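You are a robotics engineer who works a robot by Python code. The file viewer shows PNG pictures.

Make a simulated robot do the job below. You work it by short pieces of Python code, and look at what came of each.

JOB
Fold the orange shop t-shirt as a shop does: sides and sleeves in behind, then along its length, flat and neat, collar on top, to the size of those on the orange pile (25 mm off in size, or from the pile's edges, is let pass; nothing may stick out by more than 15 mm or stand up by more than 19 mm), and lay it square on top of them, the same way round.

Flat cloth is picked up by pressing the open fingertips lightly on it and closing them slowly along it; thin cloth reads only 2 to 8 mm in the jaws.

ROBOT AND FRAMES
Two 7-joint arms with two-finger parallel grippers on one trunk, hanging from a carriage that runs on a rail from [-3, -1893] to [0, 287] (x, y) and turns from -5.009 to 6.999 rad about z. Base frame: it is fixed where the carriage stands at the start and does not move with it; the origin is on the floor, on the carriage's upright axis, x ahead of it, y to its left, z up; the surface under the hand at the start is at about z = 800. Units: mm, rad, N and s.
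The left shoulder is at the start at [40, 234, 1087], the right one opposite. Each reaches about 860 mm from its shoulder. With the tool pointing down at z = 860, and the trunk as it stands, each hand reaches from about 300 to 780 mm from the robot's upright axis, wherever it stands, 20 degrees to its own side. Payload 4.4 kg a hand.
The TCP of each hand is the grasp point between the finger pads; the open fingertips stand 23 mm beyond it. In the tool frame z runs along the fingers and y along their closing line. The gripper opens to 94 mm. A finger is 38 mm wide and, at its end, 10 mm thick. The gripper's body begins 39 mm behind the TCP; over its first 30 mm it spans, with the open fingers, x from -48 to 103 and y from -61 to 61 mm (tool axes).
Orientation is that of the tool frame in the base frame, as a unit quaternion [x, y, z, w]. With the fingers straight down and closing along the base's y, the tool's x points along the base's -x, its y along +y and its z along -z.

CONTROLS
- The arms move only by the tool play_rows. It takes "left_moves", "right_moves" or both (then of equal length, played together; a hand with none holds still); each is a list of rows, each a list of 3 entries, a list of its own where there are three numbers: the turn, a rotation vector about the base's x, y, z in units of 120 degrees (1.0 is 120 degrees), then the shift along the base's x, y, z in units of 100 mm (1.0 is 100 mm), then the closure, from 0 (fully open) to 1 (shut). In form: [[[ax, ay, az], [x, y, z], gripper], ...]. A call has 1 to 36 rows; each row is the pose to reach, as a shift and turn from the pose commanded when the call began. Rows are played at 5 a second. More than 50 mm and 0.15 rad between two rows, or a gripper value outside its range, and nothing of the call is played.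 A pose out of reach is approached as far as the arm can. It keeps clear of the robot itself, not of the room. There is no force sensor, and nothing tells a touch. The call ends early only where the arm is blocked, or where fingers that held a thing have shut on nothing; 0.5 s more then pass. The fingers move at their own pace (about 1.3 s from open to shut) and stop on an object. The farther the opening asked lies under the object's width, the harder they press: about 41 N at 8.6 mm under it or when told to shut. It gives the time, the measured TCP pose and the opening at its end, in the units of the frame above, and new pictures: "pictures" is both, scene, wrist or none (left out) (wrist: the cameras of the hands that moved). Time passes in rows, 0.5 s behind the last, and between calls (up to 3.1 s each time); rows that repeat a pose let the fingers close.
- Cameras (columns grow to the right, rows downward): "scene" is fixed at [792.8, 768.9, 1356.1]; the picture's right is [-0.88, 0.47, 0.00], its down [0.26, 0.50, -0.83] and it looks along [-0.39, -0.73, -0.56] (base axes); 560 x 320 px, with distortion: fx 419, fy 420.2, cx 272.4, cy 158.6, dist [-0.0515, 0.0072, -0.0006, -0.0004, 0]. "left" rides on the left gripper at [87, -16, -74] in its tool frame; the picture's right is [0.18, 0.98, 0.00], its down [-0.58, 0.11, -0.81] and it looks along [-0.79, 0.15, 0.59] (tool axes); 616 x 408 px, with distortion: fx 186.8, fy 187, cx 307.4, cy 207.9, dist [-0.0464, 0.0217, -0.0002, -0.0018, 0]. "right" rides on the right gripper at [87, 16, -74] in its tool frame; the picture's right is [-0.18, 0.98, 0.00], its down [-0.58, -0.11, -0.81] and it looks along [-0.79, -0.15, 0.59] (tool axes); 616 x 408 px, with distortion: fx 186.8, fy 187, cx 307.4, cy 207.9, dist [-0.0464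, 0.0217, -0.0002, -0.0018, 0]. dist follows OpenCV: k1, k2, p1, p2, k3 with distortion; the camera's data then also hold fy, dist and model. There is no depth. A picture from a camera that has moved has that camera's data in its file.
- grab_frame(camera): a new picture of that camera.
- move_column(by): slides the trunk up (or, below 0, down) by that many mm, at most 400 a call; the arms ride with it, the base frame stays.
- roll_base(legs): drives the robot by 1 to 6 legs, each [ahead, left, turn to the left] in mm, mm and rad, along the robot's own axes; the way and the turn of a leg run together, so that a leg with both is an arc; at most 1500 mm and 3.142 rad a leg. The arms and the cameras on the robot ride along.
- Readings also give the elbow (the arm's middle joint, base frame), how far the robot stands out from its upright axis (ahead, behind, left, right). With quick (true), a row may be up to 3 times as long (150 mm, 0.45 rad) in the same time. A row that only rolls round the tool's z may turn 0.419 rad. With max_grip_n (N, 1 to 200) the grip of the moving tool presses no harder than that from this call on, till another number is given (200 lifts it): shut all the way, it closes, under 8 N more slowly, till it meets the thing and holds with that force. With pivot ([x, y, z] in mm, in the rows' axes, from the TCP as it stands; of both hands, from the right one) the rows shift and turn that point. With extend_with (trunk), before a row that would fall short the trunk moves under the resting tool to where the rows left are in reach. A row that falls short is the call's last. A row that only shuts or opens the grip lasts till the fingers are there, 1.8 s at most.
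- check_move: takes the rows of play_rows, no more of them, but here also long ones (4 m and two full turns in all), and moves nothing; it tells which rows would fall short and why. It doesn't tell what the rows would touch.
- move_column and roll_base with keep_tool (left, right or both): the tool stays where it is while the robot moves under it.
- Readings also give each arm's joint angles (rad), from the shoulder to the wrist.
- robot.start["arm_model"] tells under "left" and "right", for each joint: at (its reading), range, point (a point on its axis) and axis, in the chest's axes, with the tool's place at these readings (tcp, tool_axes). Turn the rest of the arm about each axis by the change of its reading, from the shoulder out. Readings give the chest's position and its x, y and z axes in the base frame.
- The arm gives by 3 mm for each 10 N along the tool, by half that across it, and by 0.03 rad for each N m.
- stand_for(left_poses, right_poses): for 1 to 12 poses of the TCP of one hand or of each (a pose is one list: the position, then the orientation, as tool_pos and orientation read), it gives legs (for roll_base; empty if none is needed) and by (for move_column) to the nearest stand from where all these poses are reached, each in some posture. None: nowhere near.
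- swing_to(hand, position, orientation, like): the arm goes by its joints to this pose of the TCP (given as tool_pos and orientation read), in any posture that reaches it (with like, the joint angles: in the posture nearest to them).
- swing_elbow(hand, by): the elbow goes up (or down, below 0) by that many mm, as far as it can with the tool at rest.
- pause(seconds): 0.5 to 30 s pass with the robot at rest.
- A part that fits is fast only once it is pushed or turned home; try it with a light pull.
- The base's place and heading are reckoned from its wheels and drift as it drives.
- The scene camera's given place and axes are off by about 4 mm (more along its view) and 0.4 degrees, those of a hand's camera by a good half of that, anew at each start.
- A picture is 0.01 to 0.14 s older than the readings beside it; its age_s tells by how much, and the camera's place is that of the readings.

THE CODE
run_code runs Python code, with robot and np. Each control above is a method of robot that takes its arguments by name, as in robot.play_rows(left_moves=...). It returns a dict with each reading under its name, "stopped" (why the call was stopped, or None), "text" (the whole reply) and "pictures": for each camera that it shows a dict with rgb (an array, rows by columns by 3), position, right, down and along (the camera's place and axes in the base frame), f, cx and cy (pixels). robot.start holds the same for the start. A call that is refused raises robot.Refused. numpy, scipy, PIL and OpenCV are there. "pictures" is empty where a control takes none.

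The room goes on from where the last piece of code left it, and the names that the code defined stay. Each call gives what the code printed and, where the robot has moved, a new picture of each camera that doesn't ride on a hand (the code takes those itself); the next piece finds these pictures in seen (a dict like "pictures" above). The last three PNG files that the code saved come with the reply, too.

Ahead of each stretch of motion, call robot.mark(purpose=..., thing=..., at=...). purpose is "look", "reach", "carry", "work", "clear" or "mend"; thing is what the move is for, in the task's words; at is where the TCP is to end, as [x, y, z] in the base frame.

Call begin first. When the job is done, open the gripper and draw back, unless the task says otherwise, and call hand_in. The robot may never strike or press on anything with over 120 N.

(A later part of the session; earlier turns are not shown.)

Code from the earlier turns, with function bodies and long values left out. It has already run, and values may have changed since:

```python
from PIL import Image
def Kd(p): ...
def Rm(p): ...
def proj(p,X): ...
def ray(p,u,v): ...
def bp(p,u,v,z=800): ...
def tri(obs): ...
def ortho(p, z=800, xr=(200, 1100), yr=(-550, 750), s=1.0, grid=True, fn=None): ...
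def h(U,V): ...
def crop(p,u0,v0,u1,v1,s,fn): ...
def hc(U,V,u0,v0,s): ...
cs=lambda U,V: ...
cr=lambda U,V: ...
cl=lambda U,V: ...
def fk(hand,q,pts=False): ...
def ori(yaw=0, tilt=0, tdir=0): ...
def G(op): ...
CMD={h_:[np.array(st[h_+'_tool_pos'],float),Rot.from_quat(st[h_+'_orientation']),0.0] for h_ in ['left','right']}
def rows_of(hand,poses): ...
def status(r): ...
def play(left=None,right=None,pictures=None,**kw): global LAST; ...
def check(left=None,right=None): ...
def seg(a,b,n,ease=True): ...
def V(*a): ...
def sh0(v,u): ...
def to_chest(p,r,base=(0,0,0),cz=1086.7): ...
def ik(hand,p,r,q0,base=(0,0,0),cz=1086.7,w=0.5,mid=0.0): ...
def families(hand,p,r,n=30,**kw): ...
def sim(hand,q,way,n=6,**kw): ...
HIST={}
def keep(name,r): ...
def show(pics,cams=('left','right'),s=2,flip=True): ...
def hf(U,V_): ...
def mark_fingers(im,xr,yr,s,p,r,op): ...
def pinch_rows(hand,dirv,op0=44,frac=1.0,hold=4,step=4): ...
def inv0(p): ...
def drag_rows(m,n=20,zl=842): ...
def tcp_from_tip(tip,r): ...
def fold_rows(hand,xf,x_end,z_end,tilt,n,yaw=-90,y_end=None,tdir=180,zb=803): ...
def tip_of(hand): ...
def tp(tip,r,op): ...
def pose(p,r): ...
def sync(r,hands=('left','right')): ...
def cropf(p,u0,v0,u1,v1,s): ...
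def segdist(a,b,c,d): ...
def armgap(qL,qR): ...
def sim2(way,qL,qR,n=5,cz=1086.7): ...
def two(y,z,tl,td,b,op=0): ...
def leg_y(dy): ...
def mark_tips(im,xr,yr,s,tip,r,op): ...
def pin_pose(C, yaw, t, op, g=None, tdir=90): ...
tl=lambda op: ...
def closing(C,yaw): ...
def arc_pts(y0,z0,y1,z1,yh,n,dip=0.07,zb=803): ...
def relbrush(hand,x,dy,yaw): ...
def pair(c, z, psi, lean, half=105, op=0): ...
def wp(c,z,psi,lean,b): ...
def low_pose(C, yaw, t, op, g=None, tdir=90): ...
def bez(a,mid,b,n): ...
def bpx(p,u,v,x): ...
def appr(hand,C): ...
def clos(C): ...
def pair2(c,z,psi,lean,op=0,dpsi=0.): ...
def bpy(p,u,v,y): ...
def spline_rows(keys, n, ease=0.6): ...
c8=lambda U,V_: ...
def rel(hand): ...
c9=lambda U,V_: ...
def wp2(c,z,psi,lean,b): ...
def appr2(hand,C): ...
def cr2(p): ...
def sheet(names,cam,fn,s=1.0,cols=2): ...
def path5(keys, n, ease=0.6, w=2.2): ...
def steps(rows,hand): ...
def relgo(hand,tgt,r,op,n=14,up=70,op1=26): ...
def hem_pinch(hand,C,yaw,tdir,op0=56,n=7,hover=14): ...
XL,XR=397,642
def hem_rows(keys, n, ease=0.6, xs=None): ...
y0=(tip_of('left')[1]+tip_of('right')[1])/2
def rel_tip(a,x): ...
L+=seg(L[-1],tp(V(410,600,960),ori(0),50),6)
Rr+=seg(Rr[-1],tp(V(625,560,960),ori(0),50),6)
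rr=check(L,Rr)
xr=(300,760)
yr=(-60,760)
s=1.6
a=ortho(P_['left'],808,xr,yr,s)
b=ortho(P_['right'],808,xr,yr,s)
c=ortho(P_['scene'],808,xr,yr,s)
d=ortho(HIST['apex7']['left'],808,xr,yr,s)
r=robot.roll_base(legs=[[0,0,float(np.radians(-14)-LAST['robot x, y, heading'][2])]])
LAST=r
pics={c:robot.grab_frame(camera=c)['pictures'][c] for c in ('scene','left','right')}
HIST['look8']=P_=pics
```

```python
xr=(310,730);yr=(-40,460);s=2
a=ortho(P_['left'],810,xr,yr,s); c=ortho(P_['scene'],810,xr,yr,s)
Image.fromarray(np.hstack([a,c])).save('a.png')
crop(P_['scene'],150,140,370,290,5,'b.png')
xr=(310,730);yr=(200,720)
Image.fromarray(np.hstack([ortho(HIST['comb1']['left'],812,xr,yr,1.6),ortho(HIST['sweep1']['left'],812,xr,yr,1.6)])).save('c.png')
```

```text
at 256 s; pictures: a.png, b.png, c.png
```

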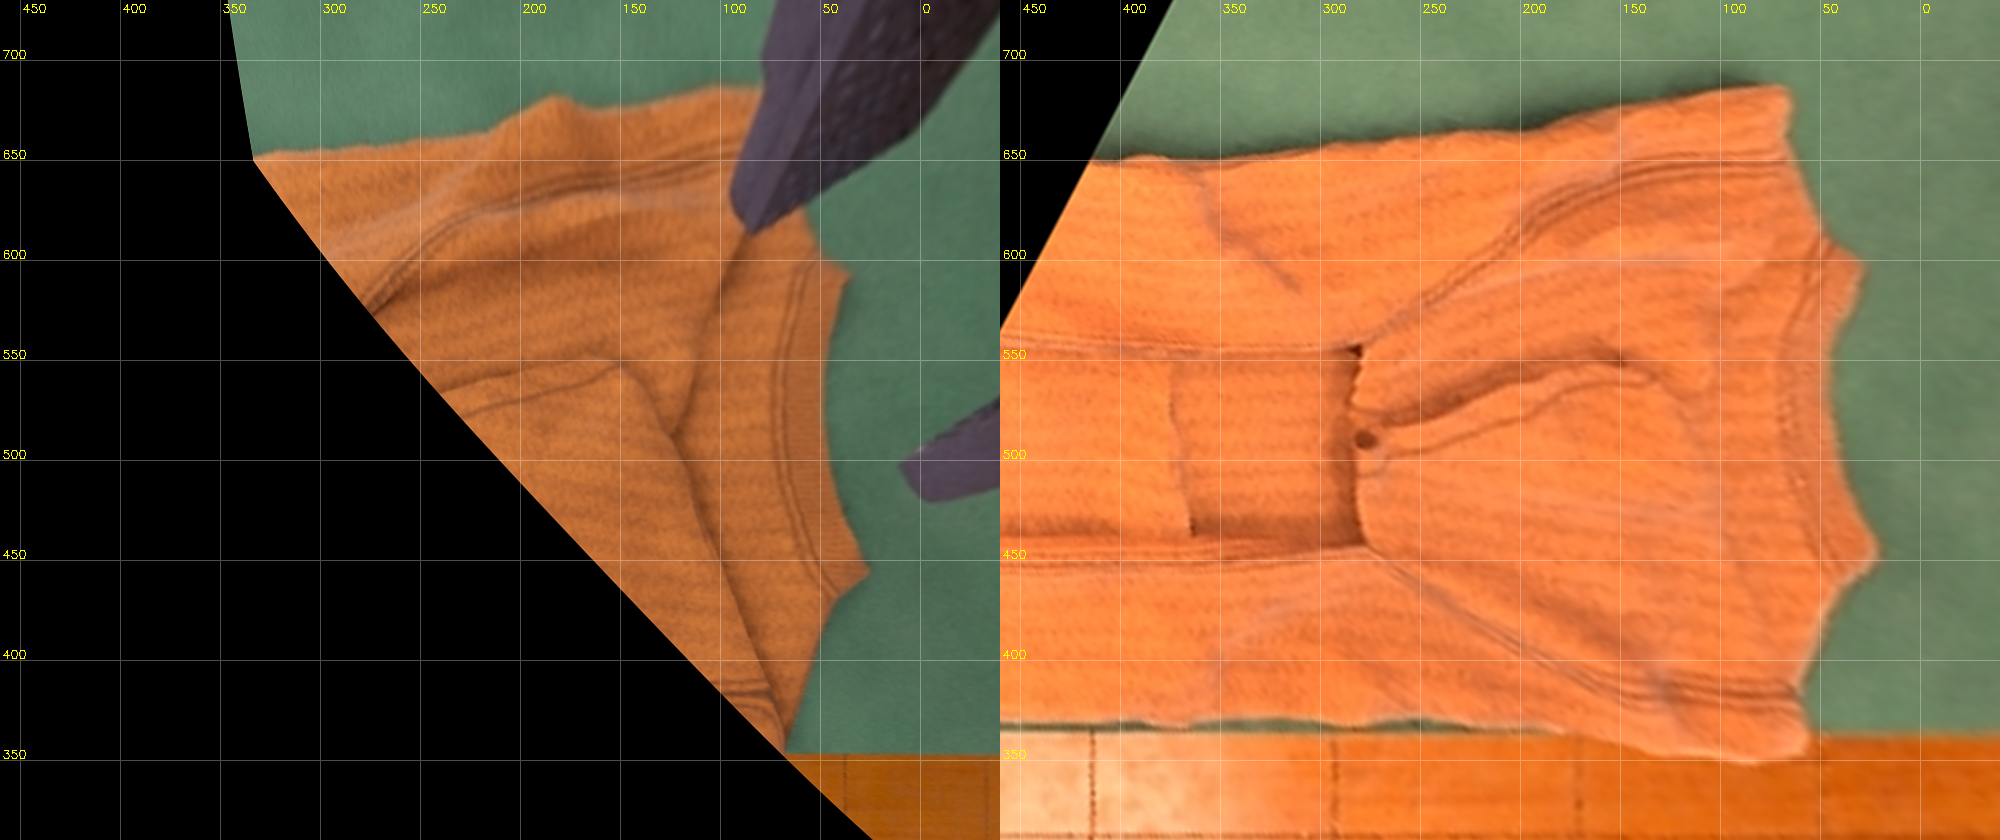

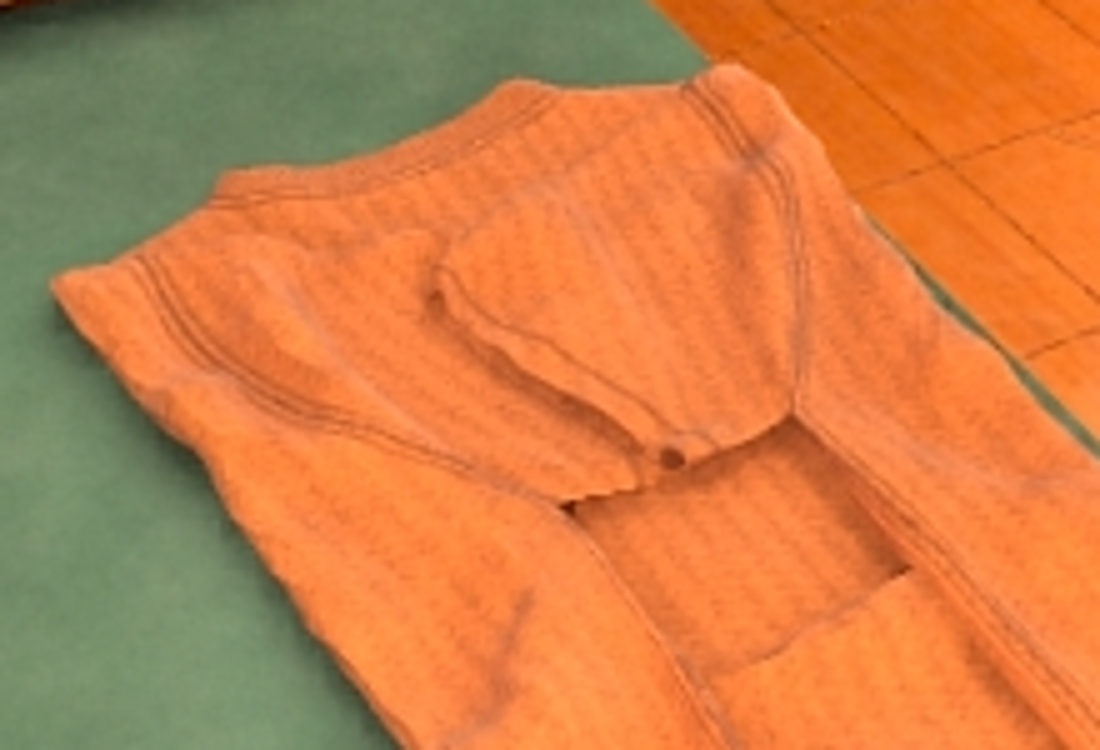

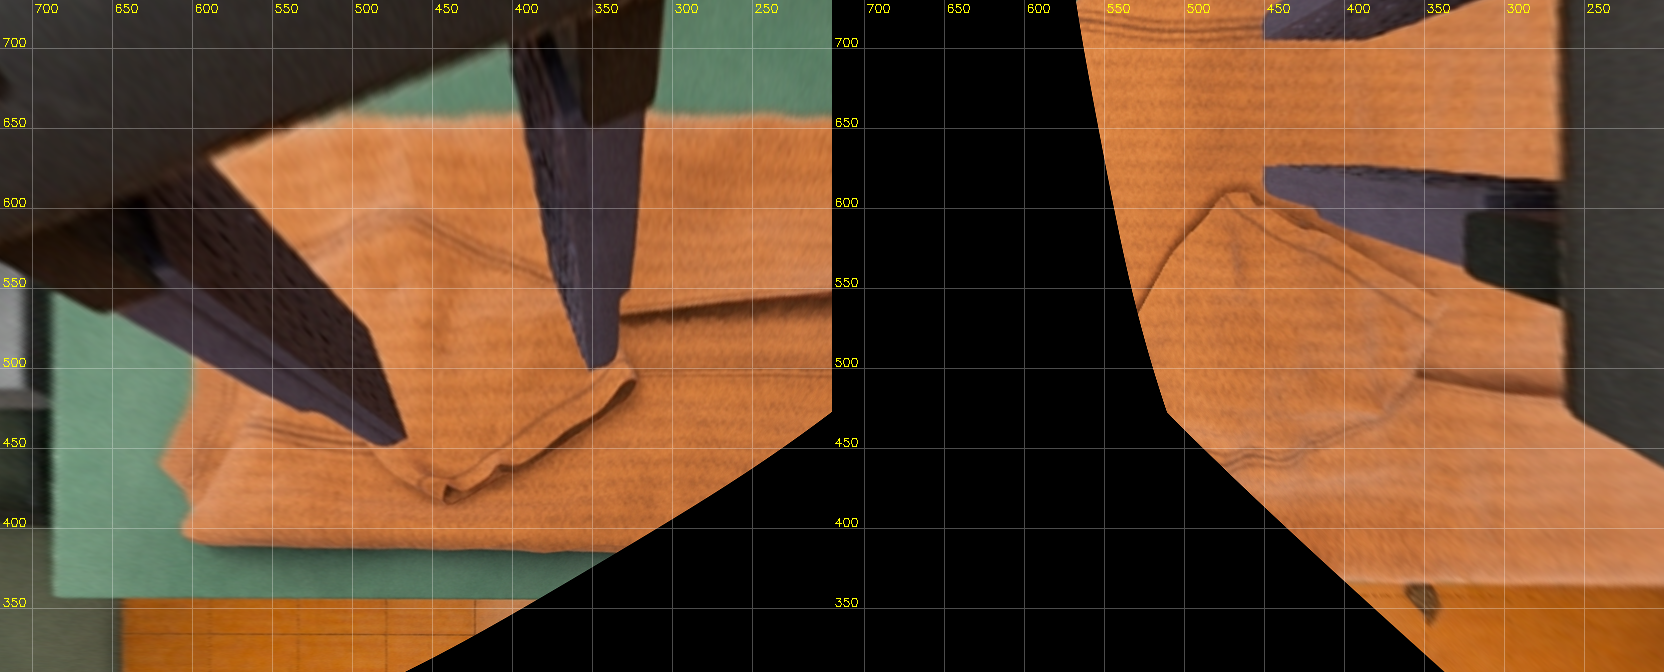

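```python
robot.mark(purpose='mend',thing='orange t-shirt, drawn straight by its neck',at=[521,-8,823])
rq=ori(-90)
Rr=bez(CMD['right'],V(535,60,960),tp(V(521,72,822),rq,88),11)
Rr+=seg(Rr[-1],tp(V(521,72,799.5),rq,88),4)
L=seg(CMD['left'],tp(V(500,310,940),ori(-77),44),9); L+=[L[-1]]*(len(Rr)-len(L))
D=seg(Rr[-1],tp(V(520,-8,799.5),rq,88),9)
D+=seg(D[-1],tp(V(520,-8,830),rq,88),3,False)
D+=seg(D[-1],tp(V(560,-70,950),ori(-100),46),7)
L2=[L[-1]]*12+seg(L[-1],tp(V(525,200,900),ori(-77),44),7)
print(steps(L+L2,'left'),steps(Rr+D,'right')); rr=check(L+L2,Rr+D)
if 'every row' in rr['text']:
    r=play(L+L2,Rr+D,pictures='both'); P_=keep('drag8',r); show(P_,('scene','left','right'))
```

```text
(np.float64(27.8), 0.048) (np.float64(26.4), 0.065)
every row is in reach
wall 84.7
t 263.1 stopped None base [-5.9, 278.9, -0.243] chest [0.6, 280.2, 1086.1]
  left [524.9 200.2 922.7] err [-0.1  0.2 -0.3] [-0.1 -0.1 -0. ] open 43.9 q [1.714, 0.377, -1.77, 1.649, 1.691, -1.414, 0.148] elb [468.0, 519.0, 1131.0]
  right [559.7 -70.1 973.6] err [-0.3 -0.1  0.6] [ 0.1 -0.1  0.1] open 46.1 q [1.958, 0.496, -2.114, 1.335, -1.148, 1.328, -0.944] elb [260.0, -184.0, 1200.0]
at 263 s; pictures: scene, v_scene.png, v_left.png, v_right.png
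```

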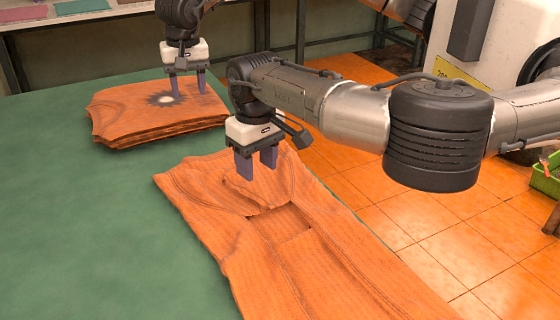

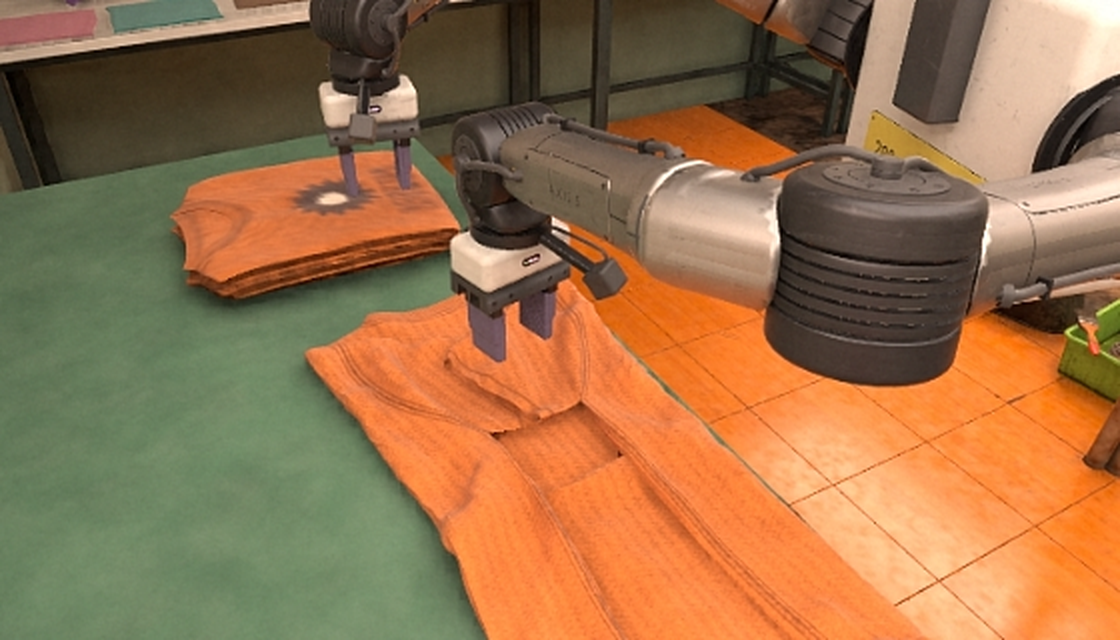

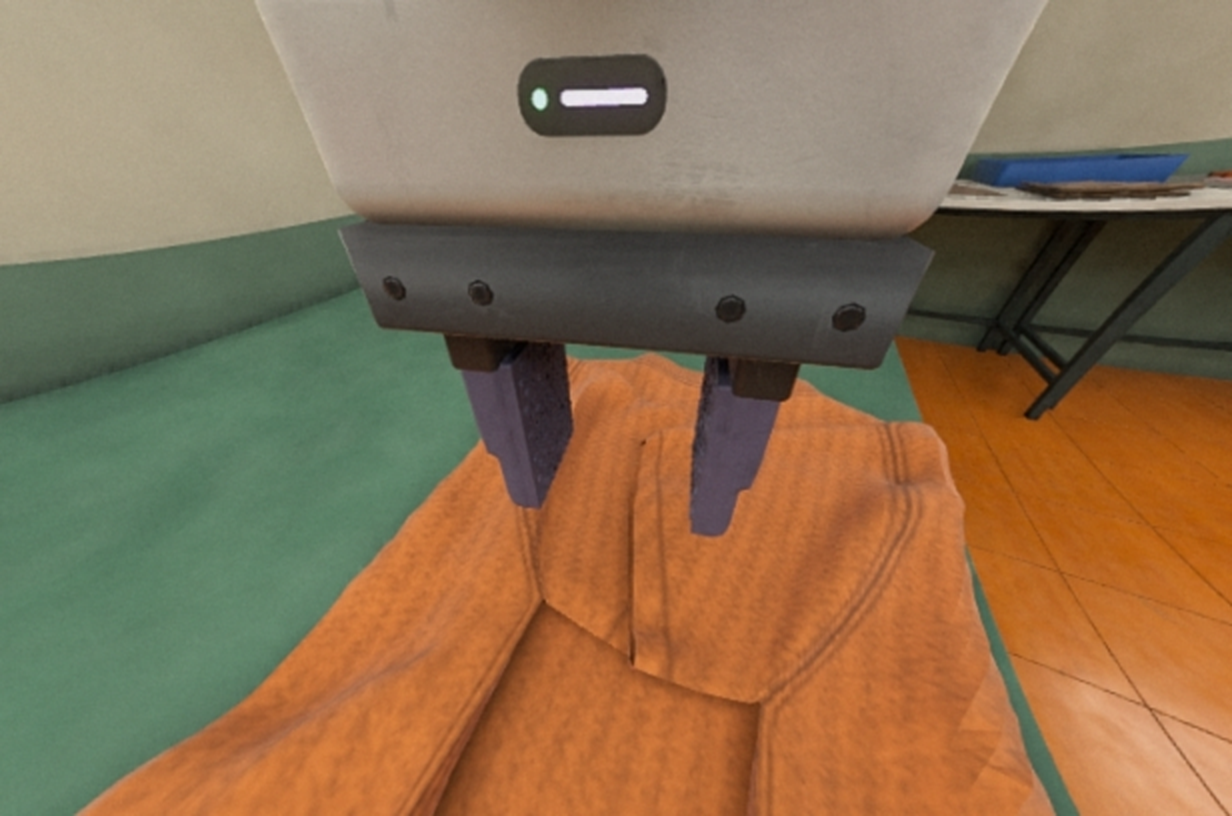

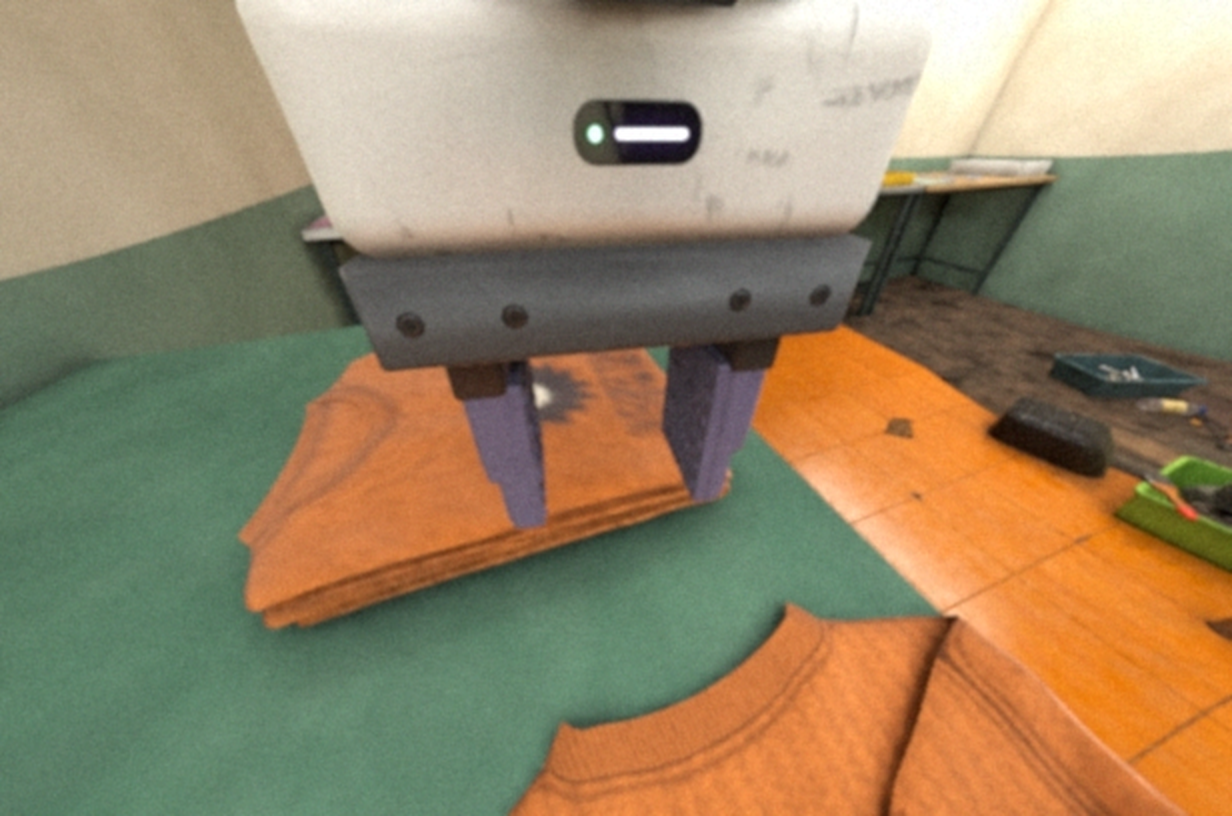

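```python
xr=(310,730);yr=(-100,400);s=2
a=ortho(P_['left'],812,xr,yr,s); c=ortho(P_['scene'],812,xr,yr,s); b=ortho(P_['right'],804,xr,yr,s)
Image.fromarray(np.hstack([a,c])).save('a.png'); Image.fromarray(b).save('c.png')
A=cropf(P_['left'],250,190,430,370,5)
B=np.array(Image.fromarray(P_['scene']['rgb'][150:250,205:325]).resize((1080,900),Image.BICUBIC))
Image.fromarray(np.hstack([A,B])).save('b.png')
```

```text
at 263 s; pictures: a.png, c.png, b.png
```

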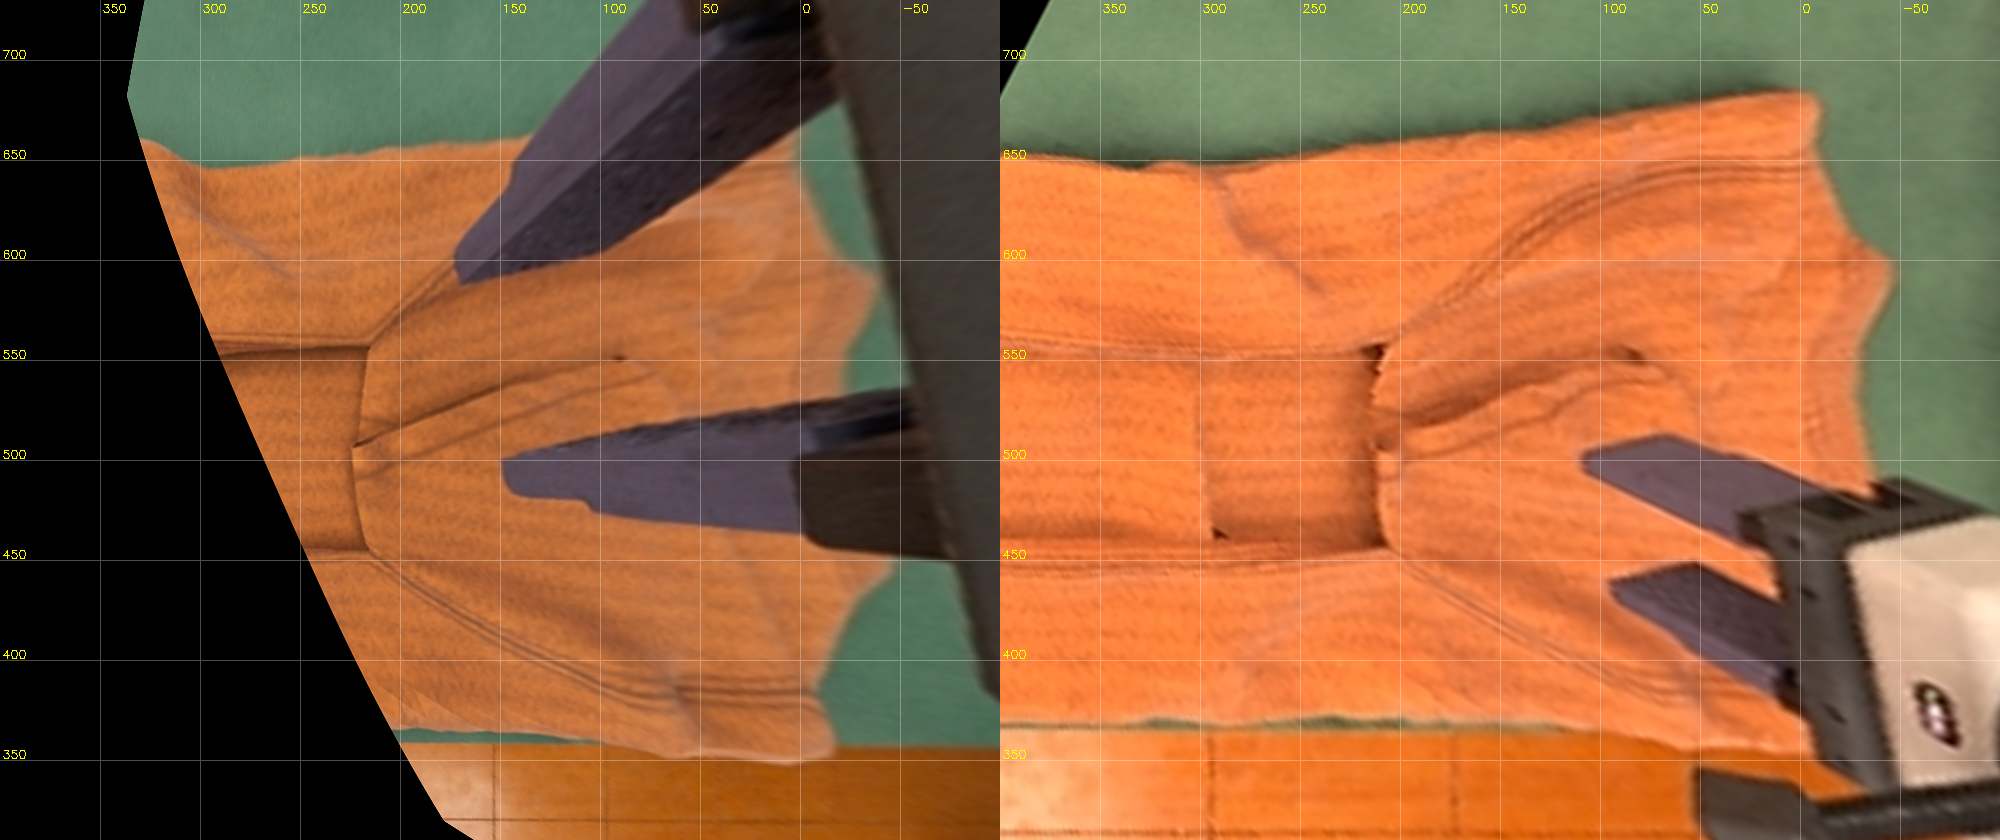

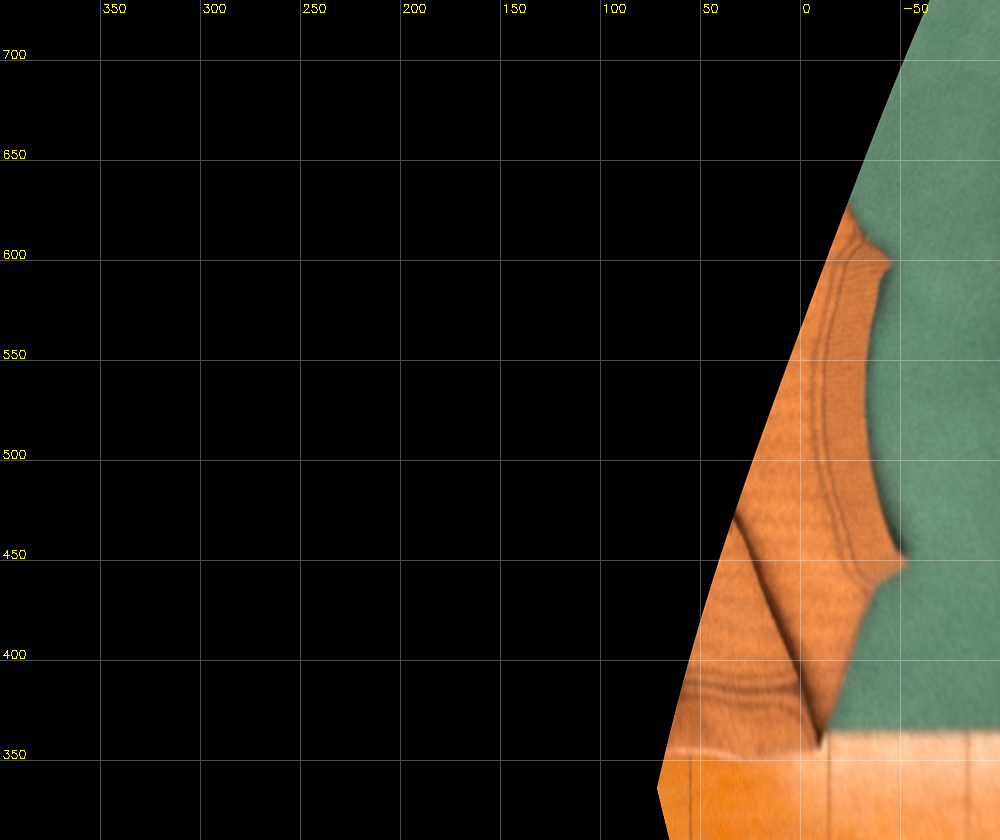

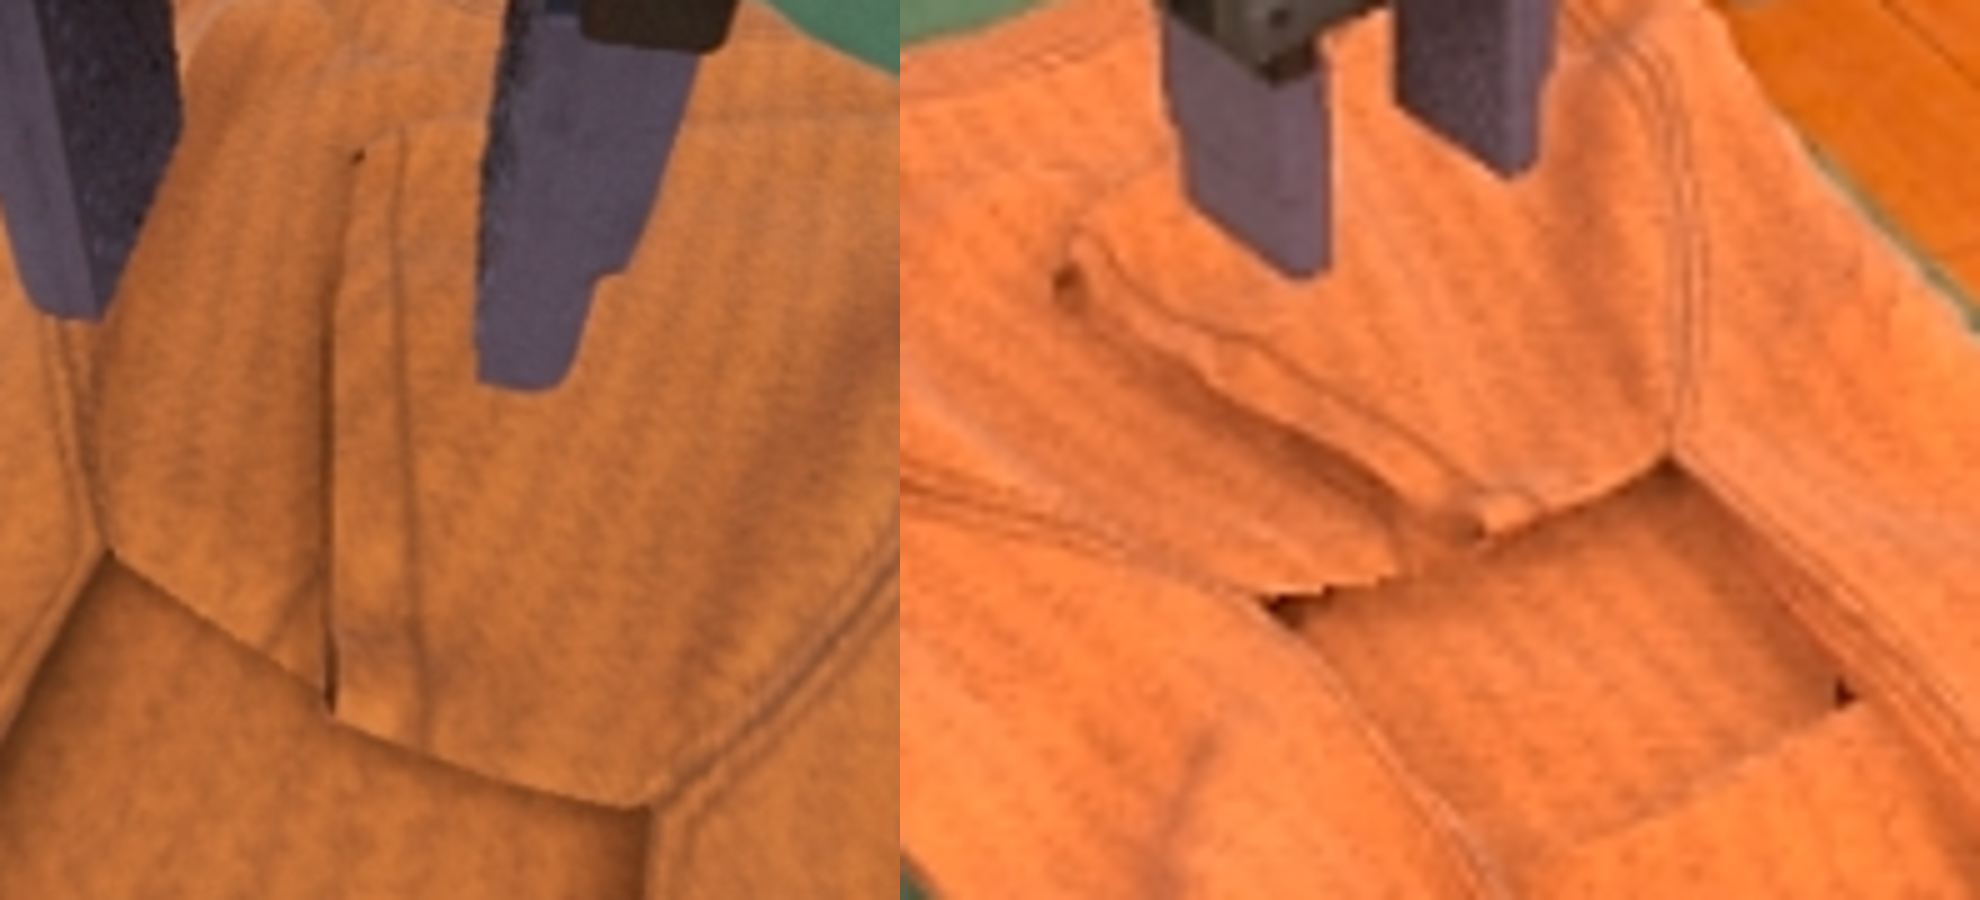

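```python
def hl(U,V_,u0,v0,s):
    u,v=hc(U,V_,u0,v0,s); return (615-u,407-v)
pl,ps=P_['left'],P_['scene']
pts={'near armpit':((652,806),(1672-900,452)),'far armpit':((108,548),(1265-900,597)),'near low corner':((336,712),(1488-900,530)),'near tip hole':((358,156),(1066-900,282)),'stitch low':((425,748),(1535-900,505))}
for k,(a,b) in pts.items():
    X,e=tri([(pl,*hl(*a,250,190,5)),(ps,*hc(*b,205,150,9))]); print(k,X.round(1),e)
X,e=tri([(pl,*hf(648,354)),(ps,*h(368,313))]); print('far peak',X.round(1),e)
X,e=tri([(P_['right'],*hf(562,724)),(ps,*h(368,313))]); print('far peak R/S',X.round(1),e)
X,e=tri([(P_['right'],*hf(562,724)),(pl,*hf(648,354))]); print('far peak R/L',X.round(1),e)
```

```text
near armpit [458.8 217.  821. ] [array([3. , 3.8]), array([1.4, 0.1])]
far armpit [557.5 214.4 815.8] [array([0.5, 2.9]), array([1.1, 0.8])]
near low corner [507.8 224.  822.1] [array([1.9, 4.7]), array([1.7, 0.7])]
near tip hole [552.3  86.5 811.3] [array([-0.1,  1.5]), array([0.5, 0.9])]
stitch low [494.1 222.5 822.5] [array([3.2, 6.4]), array([2.4, 0.7])]
far peak [596.4 -52.3 804.7] [array([-0.5,  1.5]), array([0.2, 1.4])]
far peak R/S [598.6 -42.7 814.9] [array([0.2, 0. ]), array([0.1, 0. ])]
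far peak R/L [597.1 -45.8 804.4] [array([-1.4,  1.5]), array([ 0.9, -0. ])]
at 263 s; pictures: none, as the robot has not moved
```

```python
def edge_pinch(hand,E,az,z,bite=26,op0=40,yaw=None,n=8,t=0,hover=22,mid=None):
    # E: point on the cloth edge; az: outward normal (deg)
    nv=V(np.cos(np.radians(az)),np.sin(np.radians(az)),0); C=V(E[0],E[1],z)-bite*nv
    if yaw is None: yaw=az-90
    P=lambda dz,op,g=None: pin_pose(C+V(0,0,dz),yaw,t,op,g,tdir=az+180)
    a=seg(CMD[hand],P(hover,op0),n) if mid is None else bez(CMD[hand],mid,P(hover,op0),n)
    a+=seg(a[-1],P(0,op0),4)
    for op in range(op0-4,15,-4): a.append(P(0,op))
    for op in (9,4,3,3): a.append(P(0,op,1.0))
    return a
robot.mark(purpose='mend',thing='near sleeve of the orange t-shirt',at=[512,137,834])
L=edge_pinch('left',(535,145),18,810.5)
L+=seg(L[-1],tp(V(490,135,865),ori(-72),0),5)
print(steps(L,'left')); rr=check(L)
if 'every row' in rr['text']:
    r=play(L,pictures='both'); P_=keep('pinch8',r); show(P_,('scene','left'))
```

```text
(np.float64(14.6), 0.013)
every row is in reach
wall 83.3
t 269.0 stopped None base [-5.9, 278.9, -0.243] chest [0.5, 280.1, 1085.8]
  left [489.8 134.4 887.6] err [-0.2 -0.6 -0.4] [ 0.2  0.  -0. ] open 3.6 q [1.658, 0.206, -1.787, 1.581, 1.656, -1.374, 0.342] elb [468.0, 455.0, 1111.0]
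  right [559.6 -70.2 972.8] err [-0.4 -0.2 -0.2] [-0.  -0.2  0.1] open 46.1 q [1.958, 0.496, -2.114, 1.337, -1.148, 1.328, -0.944] elb [260.0, -184.0, 1200.0]
at 269 s; pictures: scene, v_scene.png, v_left.png
```

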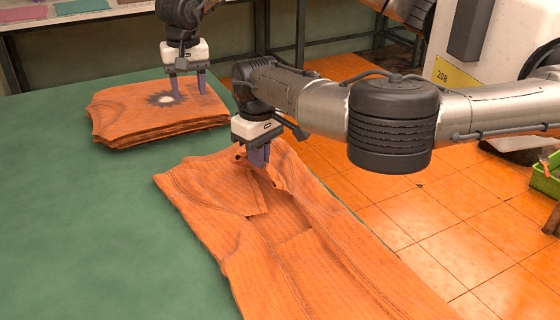

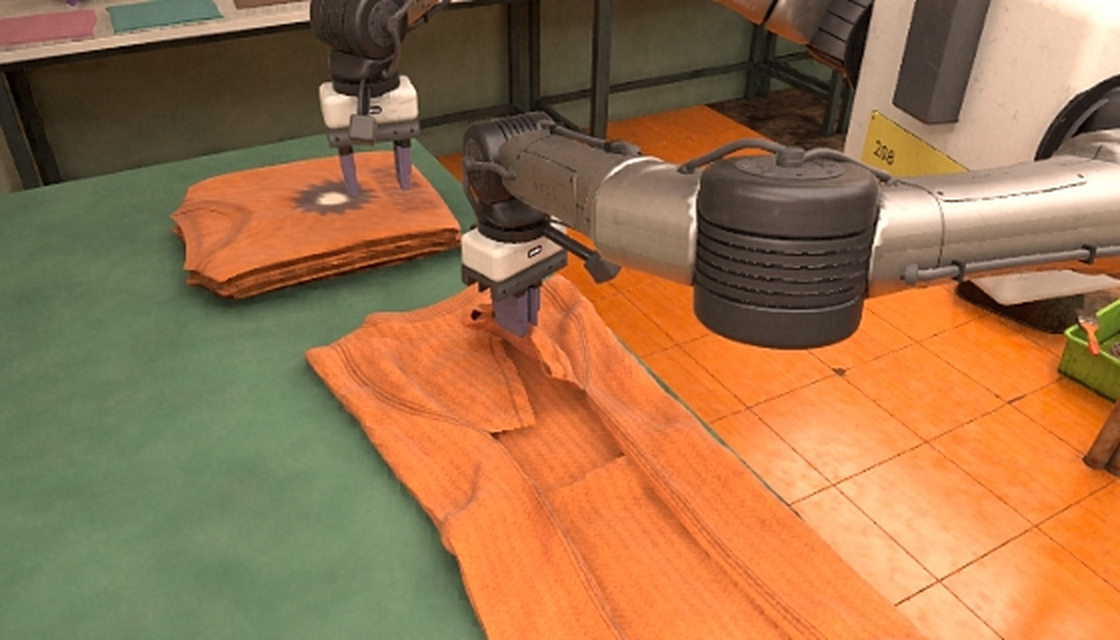

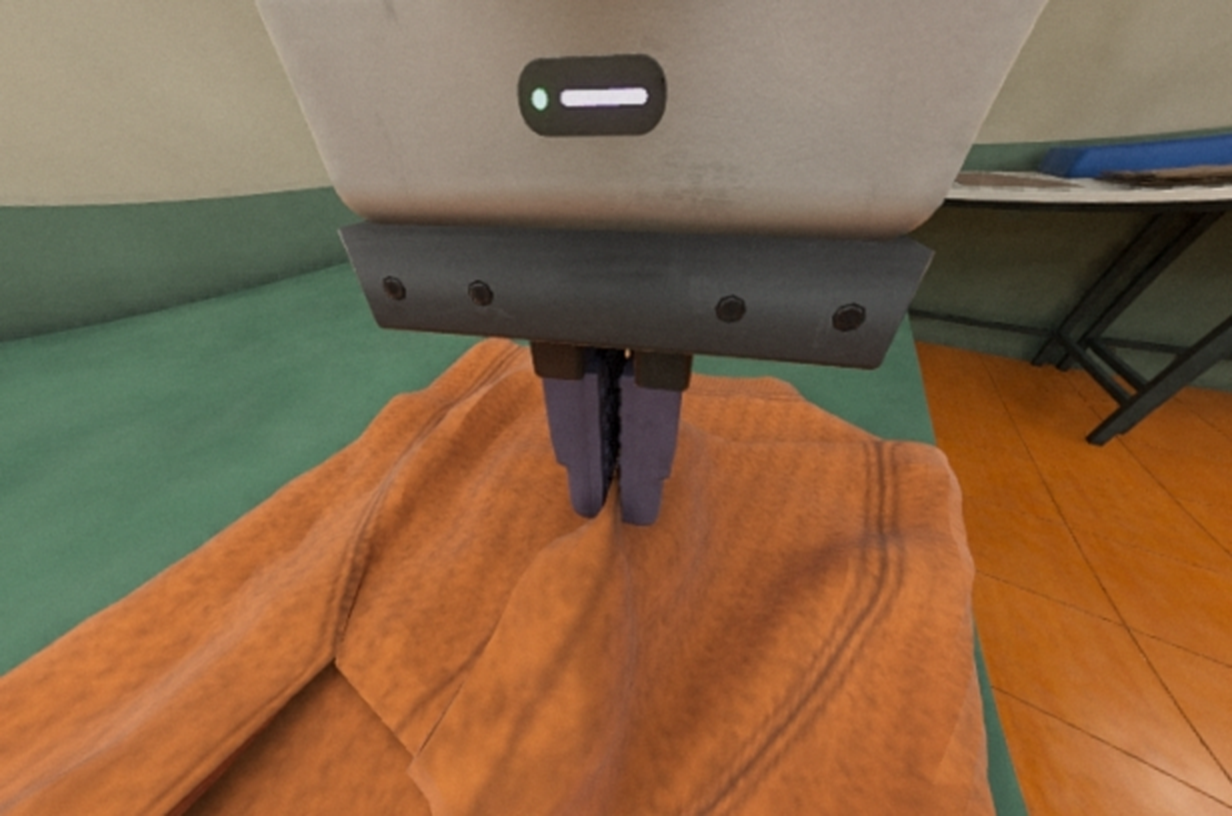

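```python
p=P_['scene']
for U,V_ in [(535,427),(492,336)]: print(bp(p,*h(U,V_),812).round(0))
L=bez(CMD['left'],V(430,140,965),tp(V(330,150,922),ori(-72,15,0),0),10)
Rr=[tuple(CMD['right'])]*3+bez(CMD['right'],V(545,70,975),tp(V(510,135,880),ori(-105),40),10)
L+=[L[-1]]*3
print(steps(L,'left'),steps(Rr,'right')); rr=check(L,Rr)
X=seg(Rr[-1],tp(V(425,170,815),ori(-121,12,160),0),6)
rr=check(L+[L[-1]]*6,Rr+X)
```

```text
[516. 221. 812.]
[489.  62. 812.]
(np.float64(22.1), 0.032) (np.float64(28.3), 0.011)
every row is in reach
every row is in reach
at 269 s; pictures: scene
```

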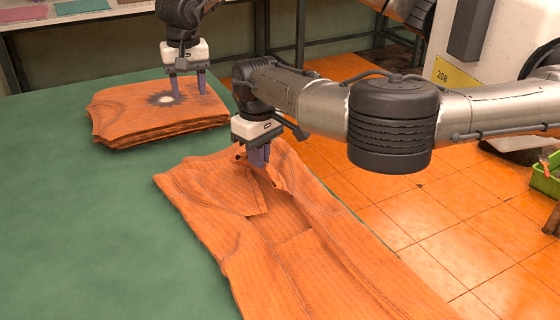

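```python
robot.mark(purpose='mend',thing='far sleeve of the orange t-shirt',at=[510,135,903])
r=play(L,Rr,pictures='both'); P_=keep('pre9',r); show(P_,('scene','left','right'))
```

```text
wall 63.1
t 272.3 stopped None base [-5.9, 278.9, -0.243] chest [0.5, 280.0, 1087.0]
  left [324.3 149.6 944.4] err [ 0.3 -0.4  0.2] [ 0.   0.2 -0. ] open 3.6 q [1.85, 0.101, -1.758, 2.131, 1.525, -1.456, 1.007] elb [449.0, 418.0, 1185.0]
  right [509.7 135.  903.2] err [-0.3  0.   0.2] [-0.1  0.1 -0.1] open 40.1 q [1.923, 0.204, -2.129, 1.593, -1.194, 1.112, -0.351] elb [316.0, -91.0, 1200.0]
at 272 s; pictures: scene, v_scene.png, v_left.png, v_right.png
```

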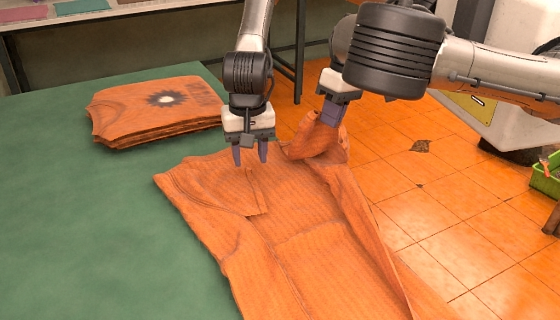

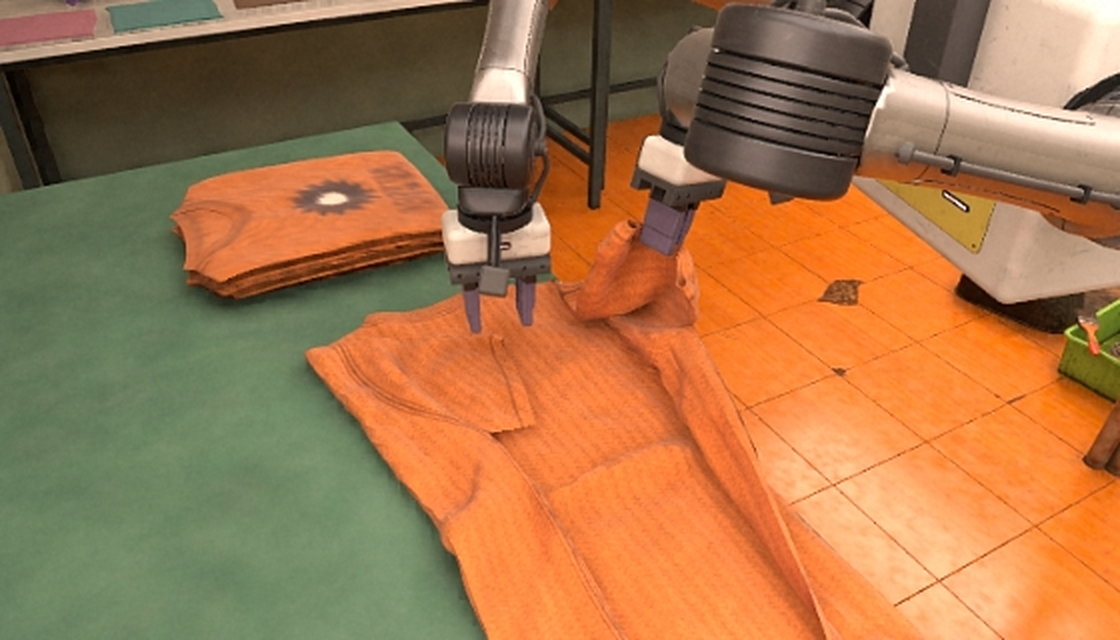

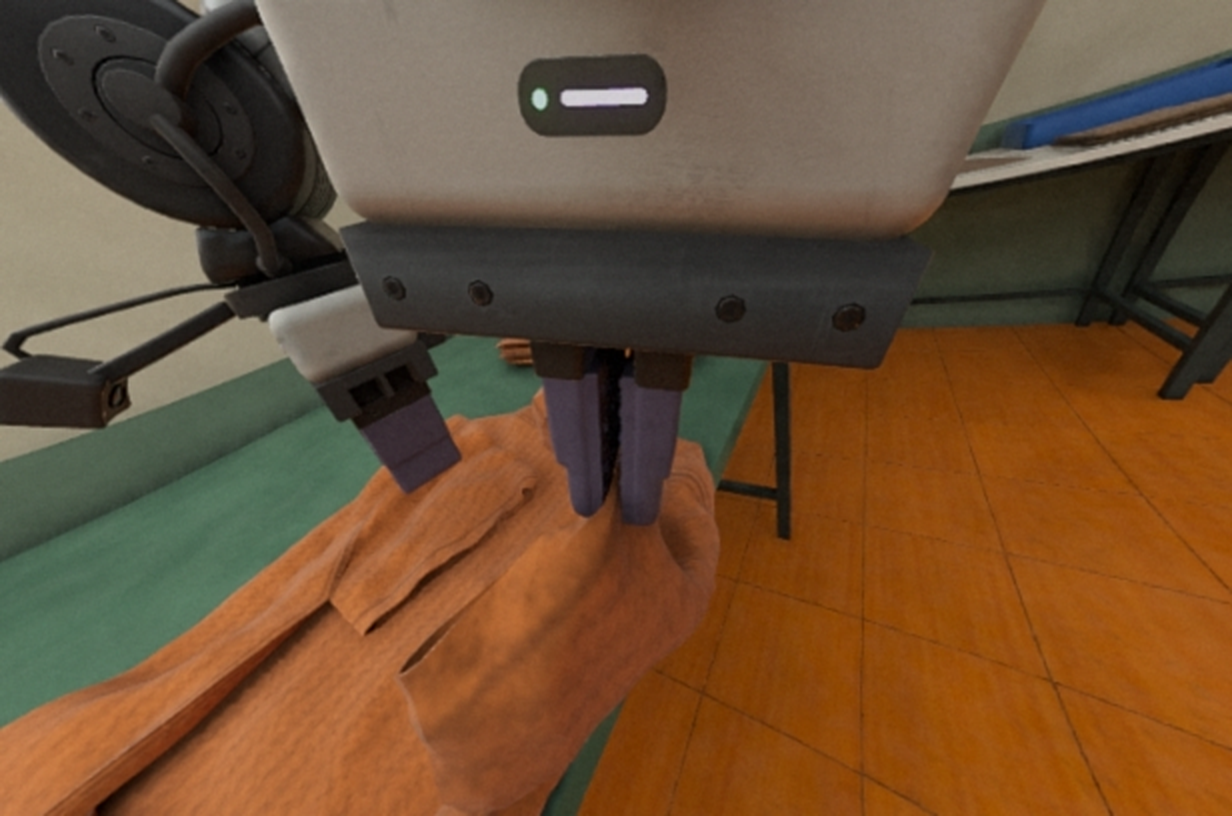

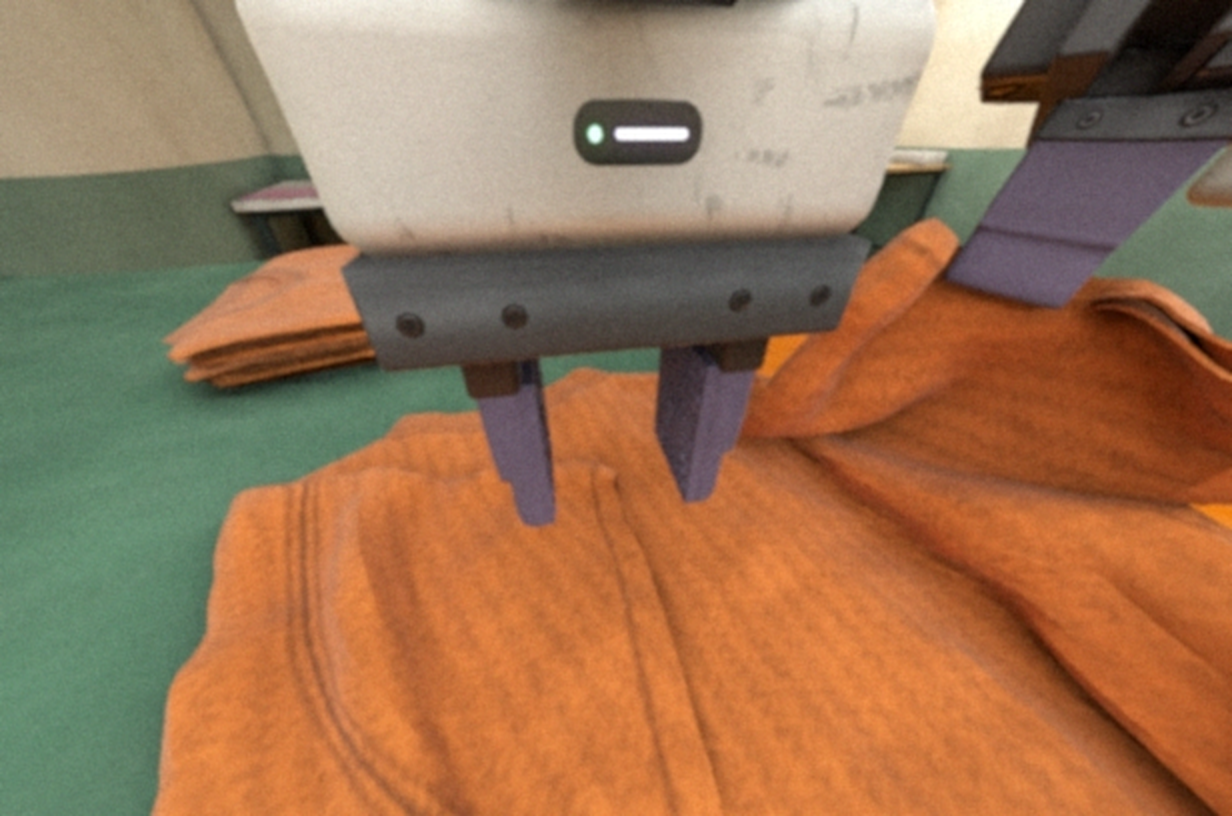

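```python
xr=(310,730);yr=(-100,400);s=2
a=ortho(P_['right'],810,xr,yr,s); c=ortho(P_['scene'],810,xr,yr,s)
Image.fromarray(np.hstack([a,c])).save('a.png')
pl,pr,ps=P_['left'],P_['right'],P_['scene']
for k,o in {'tip':[(pl,*hf(533,489)),(pr,*hf(616,474))],'low':[(pl,*hf(366,633)),(ps,*h(535,427))],'armpit':[(pl,*hf(329,600)),(ps,*h(493,433))]}.items():
    X,e=tri(o); print(k,X.round(1),e)
```

```text
tip [481.4  78.2 809.7] [array([-0.1,  0.5]), array([-0.3, -0.7])]
low [511.9 215.7 805.2] [array([-0.3,  1.4]), array([0.6, 0.6])]
armpit [556.  214.8 814.2] [array([-0.4,  1.9]), array([0.8, 1. ])]
at 272 s; pictures: a.png
```

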